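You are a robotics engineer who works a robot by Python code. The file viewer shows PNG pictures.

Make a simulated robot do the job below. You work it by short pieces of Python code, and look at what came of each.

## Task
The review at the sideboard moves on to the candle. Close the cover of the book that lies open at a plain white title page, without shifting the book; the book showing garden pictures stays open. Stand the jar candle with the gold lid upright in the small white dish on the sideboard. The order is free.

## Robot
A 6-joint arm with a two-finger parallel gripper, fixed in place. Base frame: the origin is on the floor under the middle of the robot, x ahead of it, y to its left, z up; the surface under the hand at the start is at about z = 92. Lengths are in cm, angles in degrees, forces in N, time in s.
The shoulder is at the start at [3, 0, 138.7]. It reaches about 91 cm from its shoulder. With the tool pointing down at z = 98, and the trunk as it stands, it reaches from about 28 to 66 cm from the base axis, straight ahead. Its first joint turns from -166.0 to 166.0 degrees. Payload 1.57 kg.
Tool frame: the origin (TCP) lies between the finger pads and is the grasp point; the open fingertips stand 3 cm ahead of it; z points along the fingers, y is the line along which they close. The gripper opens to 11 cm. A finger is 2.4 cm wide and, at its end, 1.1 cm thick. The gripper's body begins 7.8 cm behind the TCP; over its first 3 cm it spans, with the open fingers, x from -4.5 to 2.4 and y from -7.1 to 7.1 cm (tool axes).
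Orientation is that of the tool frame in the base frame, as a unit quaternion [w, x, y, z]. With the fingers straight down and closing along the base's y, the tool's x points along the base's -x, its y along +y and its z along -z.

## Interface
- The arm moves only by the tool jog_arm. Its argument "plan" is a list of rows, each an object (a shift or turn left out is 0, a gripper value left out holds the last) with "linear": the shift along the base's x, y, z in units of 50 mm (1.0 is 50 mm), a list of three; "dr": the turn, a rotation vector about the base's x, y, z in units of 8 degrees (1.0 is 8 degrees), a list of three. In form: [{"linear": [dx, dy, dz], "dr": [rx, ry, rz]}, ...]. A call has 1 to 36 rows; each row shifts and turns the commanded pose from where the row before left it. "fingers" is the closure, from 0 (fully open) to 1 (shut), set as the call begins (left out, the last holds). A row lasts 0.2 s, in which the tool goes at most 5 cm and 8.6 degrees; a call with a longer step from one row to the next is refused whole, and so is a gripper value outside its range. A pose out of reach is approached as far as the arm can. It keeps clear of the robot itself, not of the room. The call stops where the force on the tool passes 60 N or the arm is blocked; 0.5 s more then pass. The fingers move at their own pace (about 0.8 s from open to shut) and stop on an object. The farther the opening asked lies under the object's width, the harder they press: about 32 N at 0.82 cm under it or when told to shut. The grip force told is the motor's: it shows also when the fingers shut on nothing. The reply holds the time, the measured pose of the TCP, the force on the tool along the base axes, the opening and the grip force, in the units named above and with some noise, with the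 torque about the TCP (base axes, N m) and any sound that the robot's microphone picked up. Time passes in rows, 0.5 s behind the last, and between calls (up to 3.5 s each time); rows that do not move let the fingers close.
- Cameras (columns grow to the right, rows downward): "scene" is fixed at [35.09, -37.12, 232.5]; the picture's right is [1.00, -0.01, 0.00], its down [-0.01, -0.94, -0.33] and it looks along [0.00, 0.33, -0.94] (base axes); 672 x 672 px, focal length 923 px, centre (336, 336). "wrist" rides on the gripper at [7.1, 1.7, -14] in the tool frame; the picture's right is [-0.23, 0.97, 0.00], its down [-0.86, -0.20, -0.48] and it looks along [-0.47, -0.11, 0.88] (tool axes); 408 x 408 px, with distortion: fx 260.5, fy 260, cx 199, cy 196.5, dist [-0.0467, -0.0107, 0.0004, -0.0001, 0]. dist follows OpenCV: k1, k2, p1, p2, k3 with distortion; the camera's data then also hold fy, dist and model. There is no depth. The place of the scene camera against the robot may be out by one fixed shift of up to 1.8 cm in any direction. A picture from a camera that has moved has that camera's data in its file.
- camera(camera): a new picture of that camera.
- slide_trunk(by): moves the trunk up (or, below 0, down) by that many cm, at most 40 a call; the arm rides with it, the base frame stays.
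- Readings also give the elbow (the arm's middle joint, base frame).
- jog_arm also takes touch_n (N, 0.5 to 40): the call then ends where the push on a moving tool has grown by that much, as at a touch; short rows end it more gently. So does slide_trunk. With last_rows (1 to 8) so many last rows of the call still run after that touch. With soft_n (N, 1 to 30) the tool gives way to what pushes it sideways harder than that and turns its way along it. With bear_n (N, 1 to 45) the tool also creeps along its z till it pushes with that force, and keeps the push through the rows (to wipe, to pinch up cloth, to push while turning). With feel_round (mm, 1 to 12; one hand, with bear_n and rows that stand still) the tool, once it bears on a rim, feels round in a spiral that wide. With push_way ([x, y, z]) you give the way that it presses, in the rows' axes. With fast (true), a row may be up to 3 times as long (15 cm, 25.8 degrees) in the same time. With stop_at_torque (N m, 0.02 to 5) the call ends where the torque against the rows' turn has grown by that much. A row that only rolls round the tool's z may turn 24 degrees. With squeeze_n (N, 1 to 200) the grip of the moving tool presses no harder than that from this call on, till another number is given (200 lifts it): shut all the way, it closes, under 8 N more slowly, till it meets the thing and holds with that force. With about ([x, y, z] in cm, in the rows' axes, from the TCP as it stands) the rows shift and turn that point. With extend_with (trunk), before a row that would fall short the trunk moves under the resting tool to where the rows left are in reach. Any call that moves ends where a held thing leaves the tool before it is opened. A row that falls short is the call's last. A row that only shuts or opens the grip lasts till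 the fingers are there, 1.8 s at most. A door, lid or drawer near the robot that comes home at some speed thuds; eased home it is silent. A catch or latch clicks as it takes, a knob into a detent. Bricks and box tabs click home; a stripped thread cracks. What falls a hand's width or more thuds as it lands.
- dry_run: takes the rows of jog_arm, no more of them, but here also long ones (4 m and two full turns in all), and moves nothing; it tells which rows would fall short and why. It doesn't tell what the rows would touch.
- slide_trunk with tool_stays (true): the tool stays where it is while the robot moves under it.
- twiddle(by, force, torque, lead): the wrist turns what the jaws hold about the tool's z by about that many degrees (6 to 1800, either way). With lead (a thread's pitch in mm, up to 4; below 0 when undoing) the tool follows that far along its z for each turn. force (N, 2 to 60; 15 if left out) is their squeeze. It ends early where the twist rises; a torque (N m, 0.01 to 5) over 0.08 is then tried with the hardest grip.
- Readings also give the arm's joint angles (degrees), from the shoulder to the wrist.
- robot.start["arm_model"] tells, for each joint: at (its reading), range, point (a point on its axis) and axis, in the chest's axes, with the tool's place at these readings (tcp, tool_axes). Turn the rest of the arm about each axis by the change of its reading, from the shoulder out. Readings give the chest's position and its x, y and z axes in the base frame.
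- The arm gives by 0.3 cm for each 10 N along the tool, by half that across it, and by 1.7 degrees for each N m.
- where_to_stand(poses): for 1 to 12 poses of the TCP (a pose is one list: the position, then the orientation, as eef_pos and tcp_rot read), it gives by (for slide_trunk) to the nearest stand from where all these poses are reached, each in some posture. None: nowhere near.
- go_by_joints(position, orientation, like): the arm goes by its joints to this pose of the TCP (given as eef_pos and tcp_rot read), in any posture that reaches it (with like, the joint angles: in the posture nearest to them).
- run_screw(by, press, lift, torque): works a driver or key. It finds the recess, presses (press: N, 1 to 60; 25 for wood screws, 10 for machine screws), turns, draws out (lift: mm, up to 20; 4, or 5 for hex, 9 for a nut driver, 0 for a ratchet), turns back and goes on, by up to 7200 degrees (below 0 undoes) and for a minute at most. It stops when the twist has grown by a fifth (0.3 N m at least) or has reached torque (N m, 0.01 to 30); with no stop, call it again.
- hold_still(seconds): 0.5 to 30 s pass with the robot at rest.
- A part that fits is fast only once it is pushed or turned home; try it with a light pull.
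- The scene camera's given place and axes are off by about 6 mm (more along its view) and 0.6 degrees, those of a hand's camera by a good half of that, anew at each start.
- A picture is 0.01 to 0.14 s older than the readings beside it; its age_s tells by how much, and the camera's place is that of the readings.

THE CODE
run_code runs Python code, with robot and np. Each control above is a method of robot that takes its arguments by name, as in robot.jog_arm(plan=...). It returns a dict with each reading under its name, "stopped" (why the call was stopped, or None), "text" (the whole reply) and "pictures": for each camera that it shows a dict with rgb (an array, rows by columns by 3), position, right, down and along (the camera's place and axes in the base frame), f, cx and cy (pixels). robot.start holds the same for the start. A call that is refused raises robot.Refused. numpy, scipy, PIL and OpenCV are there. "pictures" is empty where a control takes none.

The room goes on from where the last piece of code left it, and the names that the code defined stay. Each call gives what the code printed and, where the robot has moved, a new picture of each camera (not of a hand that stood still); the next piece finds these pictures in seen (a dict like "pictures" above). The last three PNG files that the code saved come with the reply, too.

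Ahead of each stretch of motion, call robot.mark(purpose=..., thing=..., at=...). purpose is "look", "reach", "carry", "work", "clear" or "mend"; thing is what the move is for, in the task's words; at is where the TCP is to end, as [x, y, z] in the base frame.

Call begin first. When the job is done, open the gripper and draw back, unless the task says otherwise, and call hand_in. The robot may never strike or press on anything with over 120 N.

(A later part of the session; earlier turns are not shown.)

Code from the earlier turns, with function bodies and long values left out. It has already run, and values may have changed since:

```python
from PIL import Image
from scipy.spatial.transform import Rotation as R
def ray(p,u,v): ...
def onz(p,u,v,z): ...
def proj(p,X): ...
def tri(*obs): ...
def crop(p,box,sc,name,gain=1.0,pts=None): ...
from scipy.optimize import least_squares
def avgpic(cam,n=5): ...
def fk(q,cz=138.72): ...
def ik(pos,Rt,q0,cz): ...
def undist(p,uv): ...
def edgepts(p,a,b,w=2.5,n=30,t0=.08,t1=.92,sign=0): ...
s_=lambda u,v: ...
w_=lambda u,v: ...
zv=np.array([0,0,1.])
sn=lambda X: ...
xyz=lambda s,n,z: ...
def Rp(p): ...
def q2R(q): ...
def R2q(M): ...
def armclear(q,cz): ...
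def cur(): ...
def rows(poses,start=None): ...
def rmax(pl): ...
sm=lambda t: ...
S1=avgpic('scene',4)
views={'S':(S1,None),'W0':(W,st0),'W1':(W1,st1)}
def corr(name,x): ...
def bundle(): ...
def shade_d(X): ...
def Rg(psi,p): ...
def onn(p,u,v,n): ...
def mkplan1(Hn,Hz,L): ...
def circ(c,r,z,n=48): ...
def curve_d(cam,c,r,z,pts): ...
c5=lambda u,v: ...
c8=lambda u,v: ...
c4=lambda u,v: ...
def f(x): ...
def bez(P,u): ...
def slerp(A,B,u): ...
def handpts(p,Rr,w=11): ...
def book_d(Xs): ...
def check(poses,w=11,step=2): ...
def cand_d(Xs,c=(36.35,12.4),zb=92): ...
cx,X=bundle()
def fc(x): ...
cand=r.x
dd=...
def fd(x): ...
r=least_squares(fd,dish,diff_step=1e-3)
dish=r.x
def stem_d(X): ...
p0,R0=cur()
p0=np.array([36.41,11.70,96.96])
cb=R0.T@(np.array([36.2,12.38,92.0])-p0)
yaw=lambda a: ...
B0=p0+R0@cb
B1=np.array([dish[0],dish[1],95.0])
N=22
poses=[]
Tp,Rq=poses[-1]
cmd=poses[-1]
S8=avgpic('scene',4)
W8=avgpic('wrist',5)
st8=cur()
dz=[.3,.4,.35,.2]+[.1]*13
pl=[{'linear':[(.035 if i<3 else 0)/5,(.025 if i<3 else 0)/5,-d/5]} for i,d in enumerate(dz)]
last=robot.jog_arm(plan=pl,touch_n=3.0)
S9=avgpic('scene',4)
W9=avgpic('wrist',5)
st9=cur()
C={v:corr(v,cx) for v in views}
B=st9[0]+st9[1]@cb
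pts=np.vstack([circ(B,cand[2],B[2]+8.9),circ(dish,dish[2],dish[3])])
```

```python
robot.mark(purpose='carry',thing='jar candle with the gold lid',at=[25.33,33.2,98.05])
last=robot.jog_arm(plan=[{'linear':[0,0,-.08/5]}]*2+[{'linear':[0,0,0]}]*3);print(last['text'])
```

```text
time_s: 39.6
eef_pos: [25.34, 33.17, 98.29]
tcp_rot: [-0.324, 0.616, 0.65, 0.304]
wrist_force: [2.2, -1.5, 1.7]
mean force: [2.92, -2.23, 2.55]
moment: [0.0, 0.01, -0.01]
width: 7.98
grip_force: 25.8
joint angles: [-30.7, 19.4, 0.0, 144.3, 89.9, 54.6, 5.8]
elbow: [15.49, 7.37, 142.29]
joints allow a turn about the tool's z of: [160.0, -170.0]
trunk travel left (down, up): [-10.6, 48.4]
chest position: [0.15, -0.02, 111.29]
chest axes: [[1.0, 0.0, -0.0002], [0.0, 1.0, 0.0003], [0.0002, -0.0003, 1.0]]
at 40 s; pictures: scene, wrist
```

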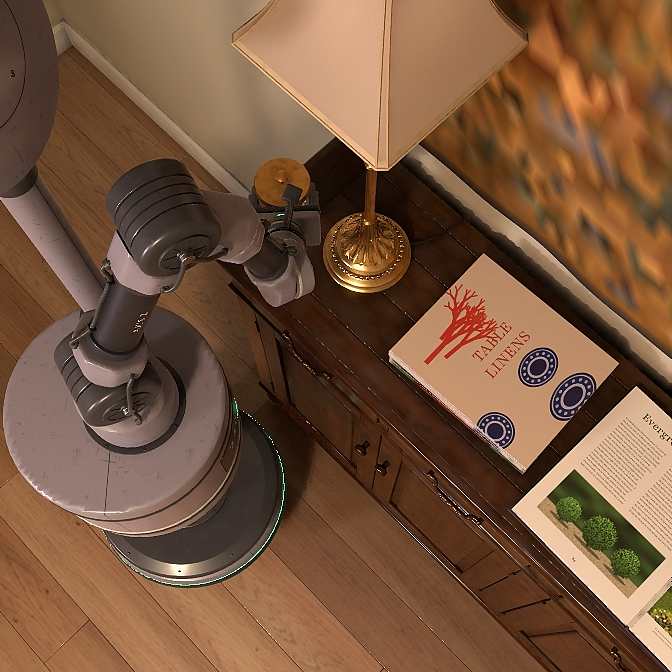

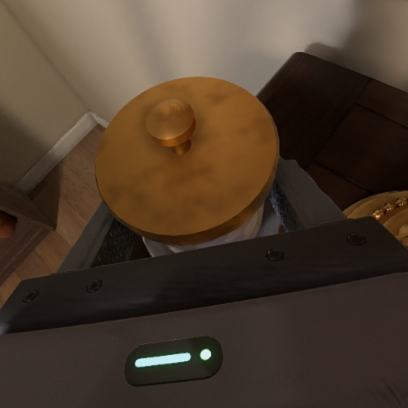

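```python
p0,R0=cur();N=12;PE=p0+np.array([1.2,-10,10.])
poses=[(bez([p0,p0+[.2,-3,4],p0+[.4,-6.5,7.5],PE],sm(i/N)),slerp(R0,Rg(101,42),sm((sm(i/N)-.3)/.7))) for i in range(1,N+1)]
check([(p0,R0)]+poses,step=1)
cd=np.array([cand_d(handpts(*p),(25.33,33.87),93.3).min() for p in poses]);print(cd)
ld=min(stem_d(handpts(*p)).min() for p in [(p0,R0)]+poses)
pl=rows(poses);d=robot.dry_run(plan=pl)['text'];print(d,rmax(pl))
assert 'every row' in d and cd.min()>.8 and ld>1.3
robot.mark(purpose='clear',thing='jar candle with the gold lid',at=[float(x) for x in PE])
last=robot.jog_arm(plan=[{'linear':[0,0,0]}],fingers=0);print(last['text'])
assert last['width']>10.7 and np.linalg.norm(last['wrist_force'])<3
last=robot.jog_arm(plan=pl);print(last['text'])
SA=avgpic('scene',4);WA=avgpic('wrist',5);stA=cur();views['WA']=(WA,stA);C={v:corr(v,cx) for v in views};C['S']['rgb']=SA['rgb']
pts=np.vstack([circ([25.3,33.9],cand[2],93.3+8.9),circ(dish,dish[2],dish[3])])
crop(C['S'],(220,120,400,300),6,'a.png',1.3,proj(C['S'],pts));crop(WA,(0,0,408,408),3,'b.png',1.4,proj(C['WA'],pts))
```

```text
0 [25.34 33.17 98.29] [-31.  20.   0. 144.  90.  55.   6.] 0.0 arm [10.3   9.06] hand: book 15.9 lamp 2.2 zmin 95.5
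1 [25.35 32.99 98.53] [-30.  19.   0. 144.  89.  55.   6.] 0.0 arm [10.56  9.18] hand: book 15.8 lamp 2.3 zmin 95.7
2 [25.38 32.5  99.17] [-29.  17.   0. 145.  87.  55.   8.] 0.0 arm [11.28  9.51] hand: book 15.8 lamp 2.9 zmin 96.4
3 [ 25.44  31.73 100.13] [-28.  15.   0. 145.  84.  55.  10.] 0.0 arm [12.4  10.04] hand: book 15.7 lamp 3.5 zmin 97.3
4 [ 25.51  30.74 101.29] [-26.  13.   0. 145.  80.  56.  14.] 0.0 arm [13.07 10.74] hand: book 15.7 lamp 3.7 zmin 98.5
5 [ 25.6   29.6  102.57] [-23.  10.   0. 146.  74.  56.  17.] 0.0 arm [13.82 11.49] hand: book 15.8 lamp 3.8 zmin 99.8
6 [ 25.71  28.36 103.85] [-21.   7.   0. 145.  67.  58.  22.] 0.0 arm [14.56 12.  ] hand: book 16.1 lamp 3.8 zmin 101.0
7 [ 25.86  27.09 105.07] [-19.   4.   0. 143.  58.  60.  26.] 0.0 arm [15.19 12.35] hand: book 16.4 lamp 3.8 zmin 102.2
8 [ 26.03  25.88 106.15] [-16.   3.   0. 141.  51.  63.  29.] 0.0 arm [15.69 12.69] hand: book 16.6 lamp 3.8 zmin 103.3
9 [ 26.21  24.81 107.05] [-15.   1.   0. 140.  46.  66.  31.] 0.0 arm [16.11 13.1 ] hand: book 16.7 lamp 3.8 zmin 104.2
10 [ 26.37  23.95 107.72] [-13.   1.   0. 139.  42.  69.  31.] 0.0 arm [16.47 13.58] hand: book 16.8 lamp 3.8 zmin 104.8
11 [ 26.49  23.38 108.14] [-12.   0.   0. 138.  40.  70.  31.] 0.0 arm [16.73 13.99] hand: book 16.8 lamp 3.8 zmin 105.2
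12 [ 26.54  23.17 108.29] [-11.  -0.   0. 138.  40.  71.  31.] 0.0 arm [16.83 14.15] hand: book 16.8 lamp 3.8 zmin 105.4
[1.02 0.97 1.   1.   1.12 1.48 2.43 3.57 4.64 5.55 6.18 6.41]
every row is in reach (12, np.float64(1.7923585398863326), np.float64(2.254352600243782))
time_s: 41.0
eef_pos: [25.33, 33.19, 98.31]
tcp_rot: [-0.323, 0.616, 0.652, 0.303]
wrist_force: [0.5, 0.7, 1.0]
mean force: [0.02, -0.26, -1.02]
moment: [-0.04, -0.02, 0.0]
width: 10.99
grip_force: 0.0
joint angles: [-30.8, 19.3, 0.0, 144.2, 89.7, 54.4, 6.1]
elbow: [15.54, 7.73, 142.6]
joints allow a turn about the tool's z of: [160.0, -170.0]
trunk travel left (down, up): [-10.6, 48.4]
chest position: [0.13, 0.01, 111.29]
chest axes: [[1.0, 0.0, 0.0], [0.0, 1.0, 0.0], [0.0, 0.0, 1.0]]
time_s: 43.7
eef_pos: [26.6, 23.39, 108.15]
tcp_rot: [-0.311, 0.581, 0.706, 0.26]
wrist_force: [-0.2, 0.1, -0.2]
moment: [0.01, -0.05, 0.01]
width: 10.99
grip_force: 0.1
joint angles: [-11.8, 0.0, 0.0, 138.1, 40.3, 69.7, 31.2]
elbow: [6.58, 0.74, 145.65]
joints allow a turn about the tool's z of: [140.0, -200.0]
trunk travel left (down, up): [-10.6, 48.4]
chest position: [0.12, 0.01, 111.29]
chest axes: [[1.0, 0.0, 0.0001], [0.0, 1.0, 0.0], [-0.0001, 0.0, 1.0]]
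at 44 s; pictures: scene, wrist, a.png, b.png
```

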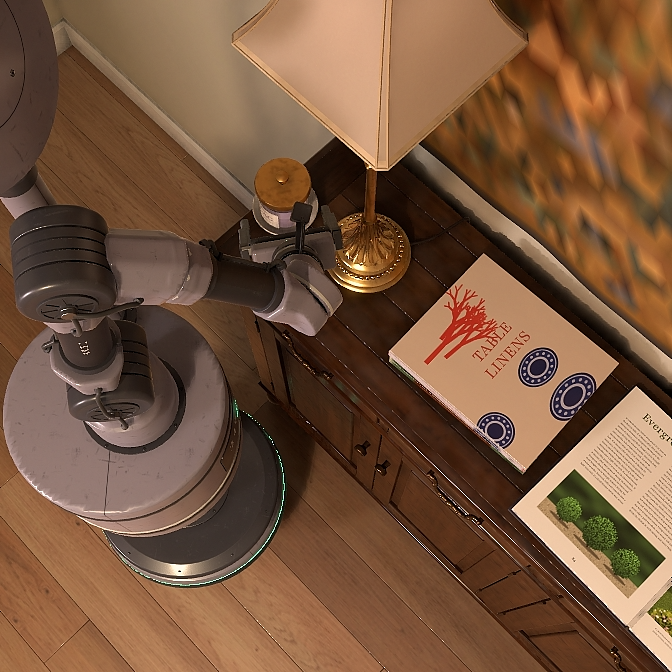

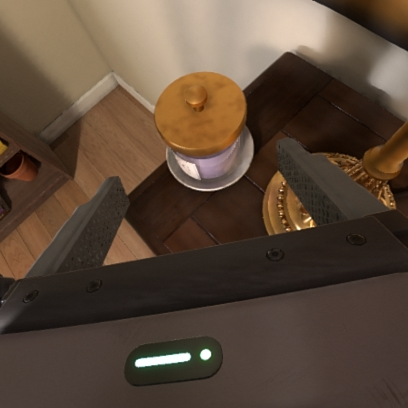

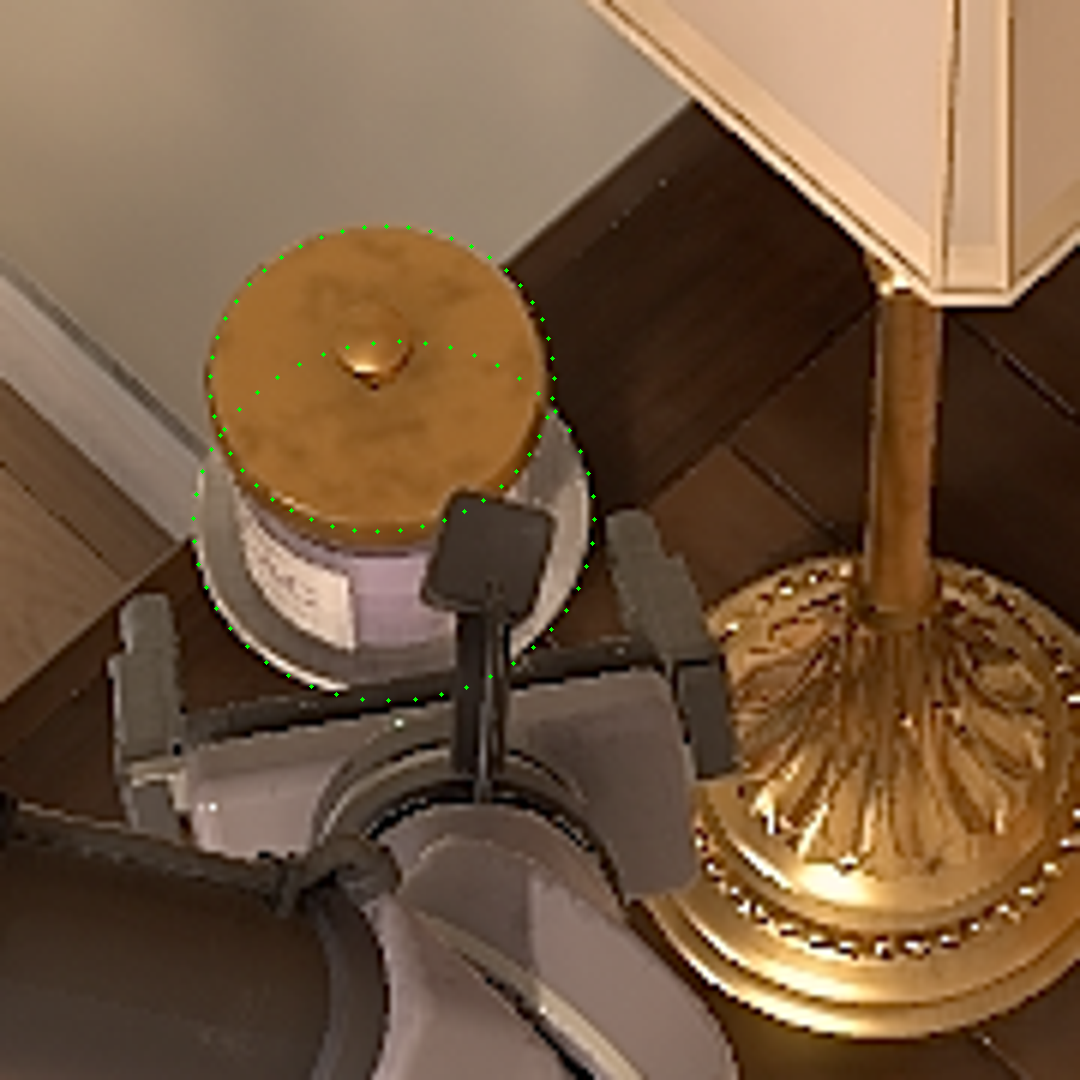

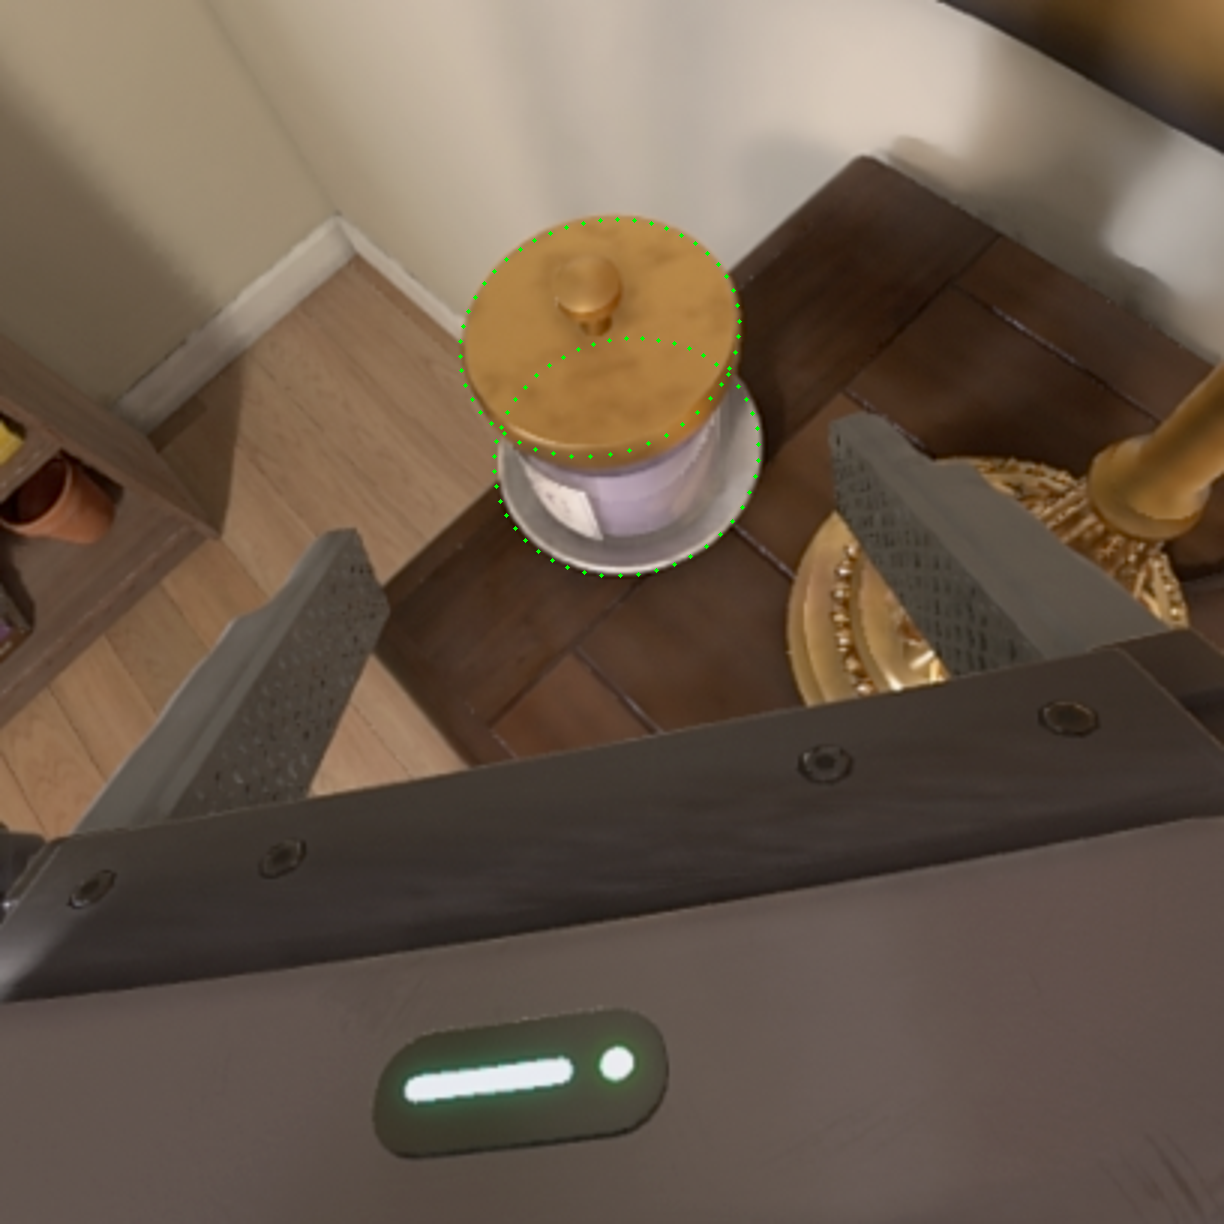

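```python
for k,a,b in(('top',(781,703),(968,507)),('fore',(968,507),(1238,726)),('bottom',(1238,726),(1052,938))):
    e=edgepts(SA,s_(*a),s_(*b));Q=np.array([sn(onz(C['S'],*q,96.5)) for q in e]);print(k,np.median(Q[:6],0),np.median(Q[-6:],0))
print('start',[sn(X[k]) for k in('ht','hb','ft','fb')])
Image.fromarray(np.hstack([S1['rgb'][130:620,230:],SA['rgb'][130:620,230:]])).resize((1768,980),Image.LANCZOS).save('a.png')
```

```text
top [25.16 37.74 96.5 ] [25.11 53.27 96.5 ]
fore [29.49 56.81 96.5 ] [48.11 56.82 96.5 ]
bottom [52.08 53.31 96.5 ] [52.12 37.82 96.5 ]
start [array([25.24, 34.54, 96.36]), array([52.06, 34.59, 96.36]), array([25.58, 56.51, 96.08]), array([51.67, 56.45, 96.09])]
at 44 s; pictures: a.png
```

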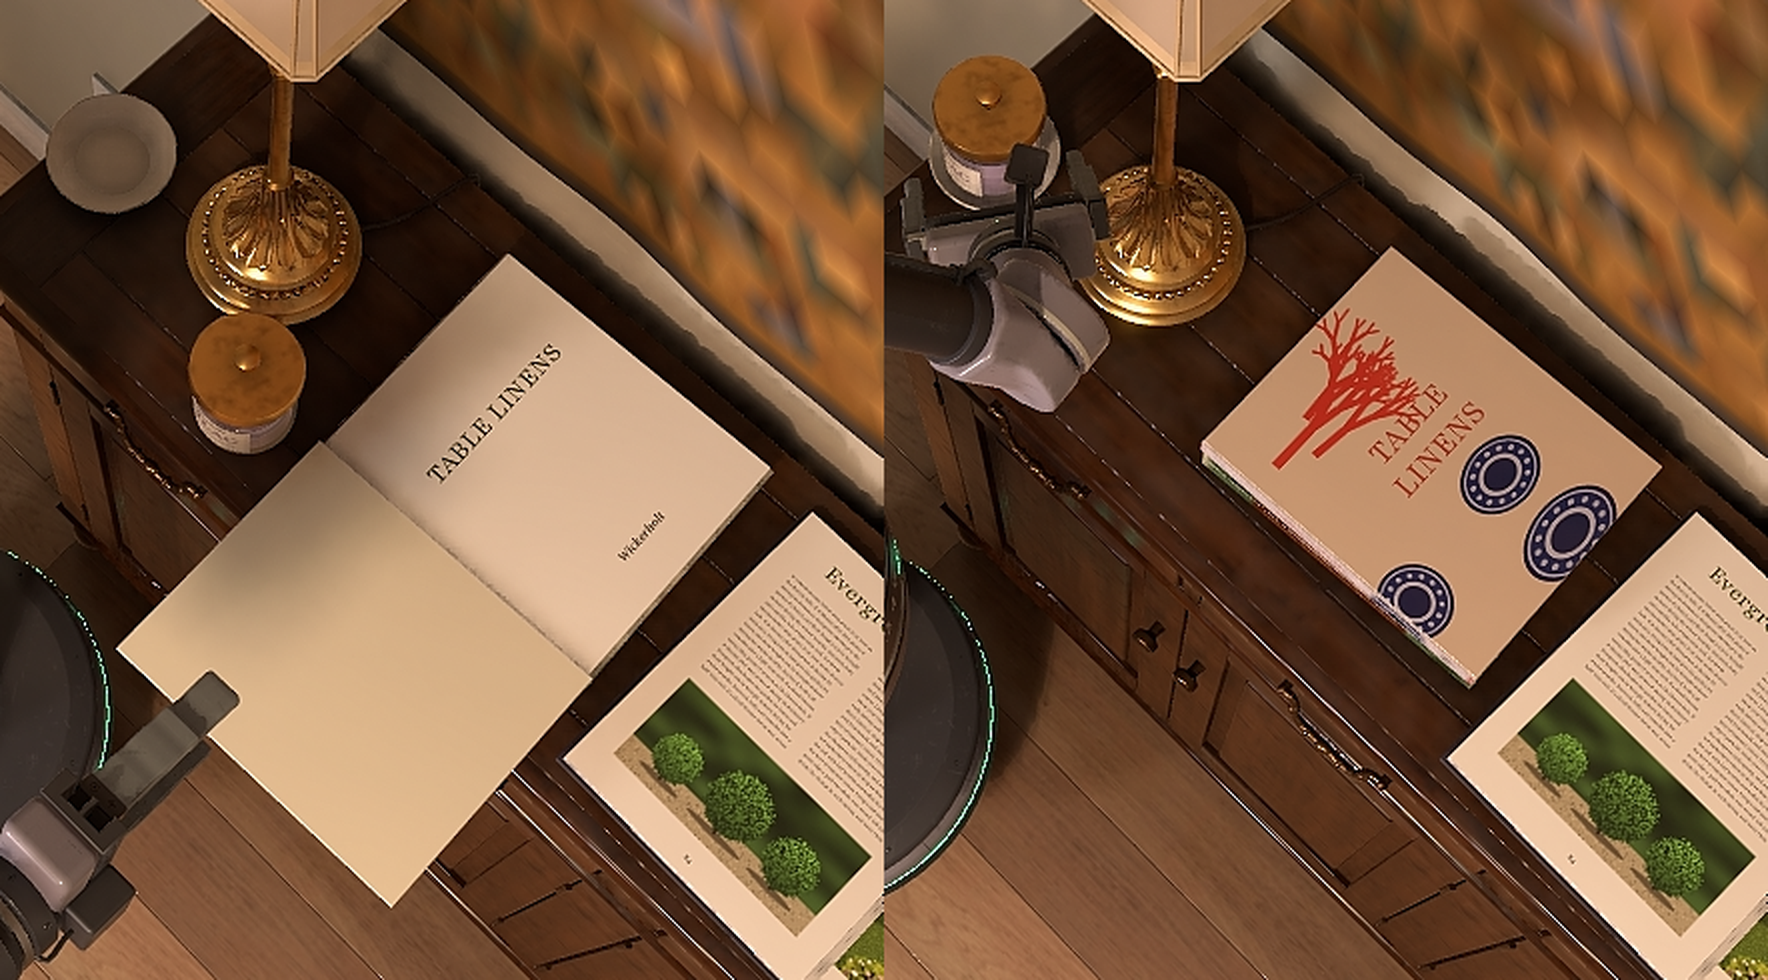

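Request:
hand_in()

```text
Handed in.
```

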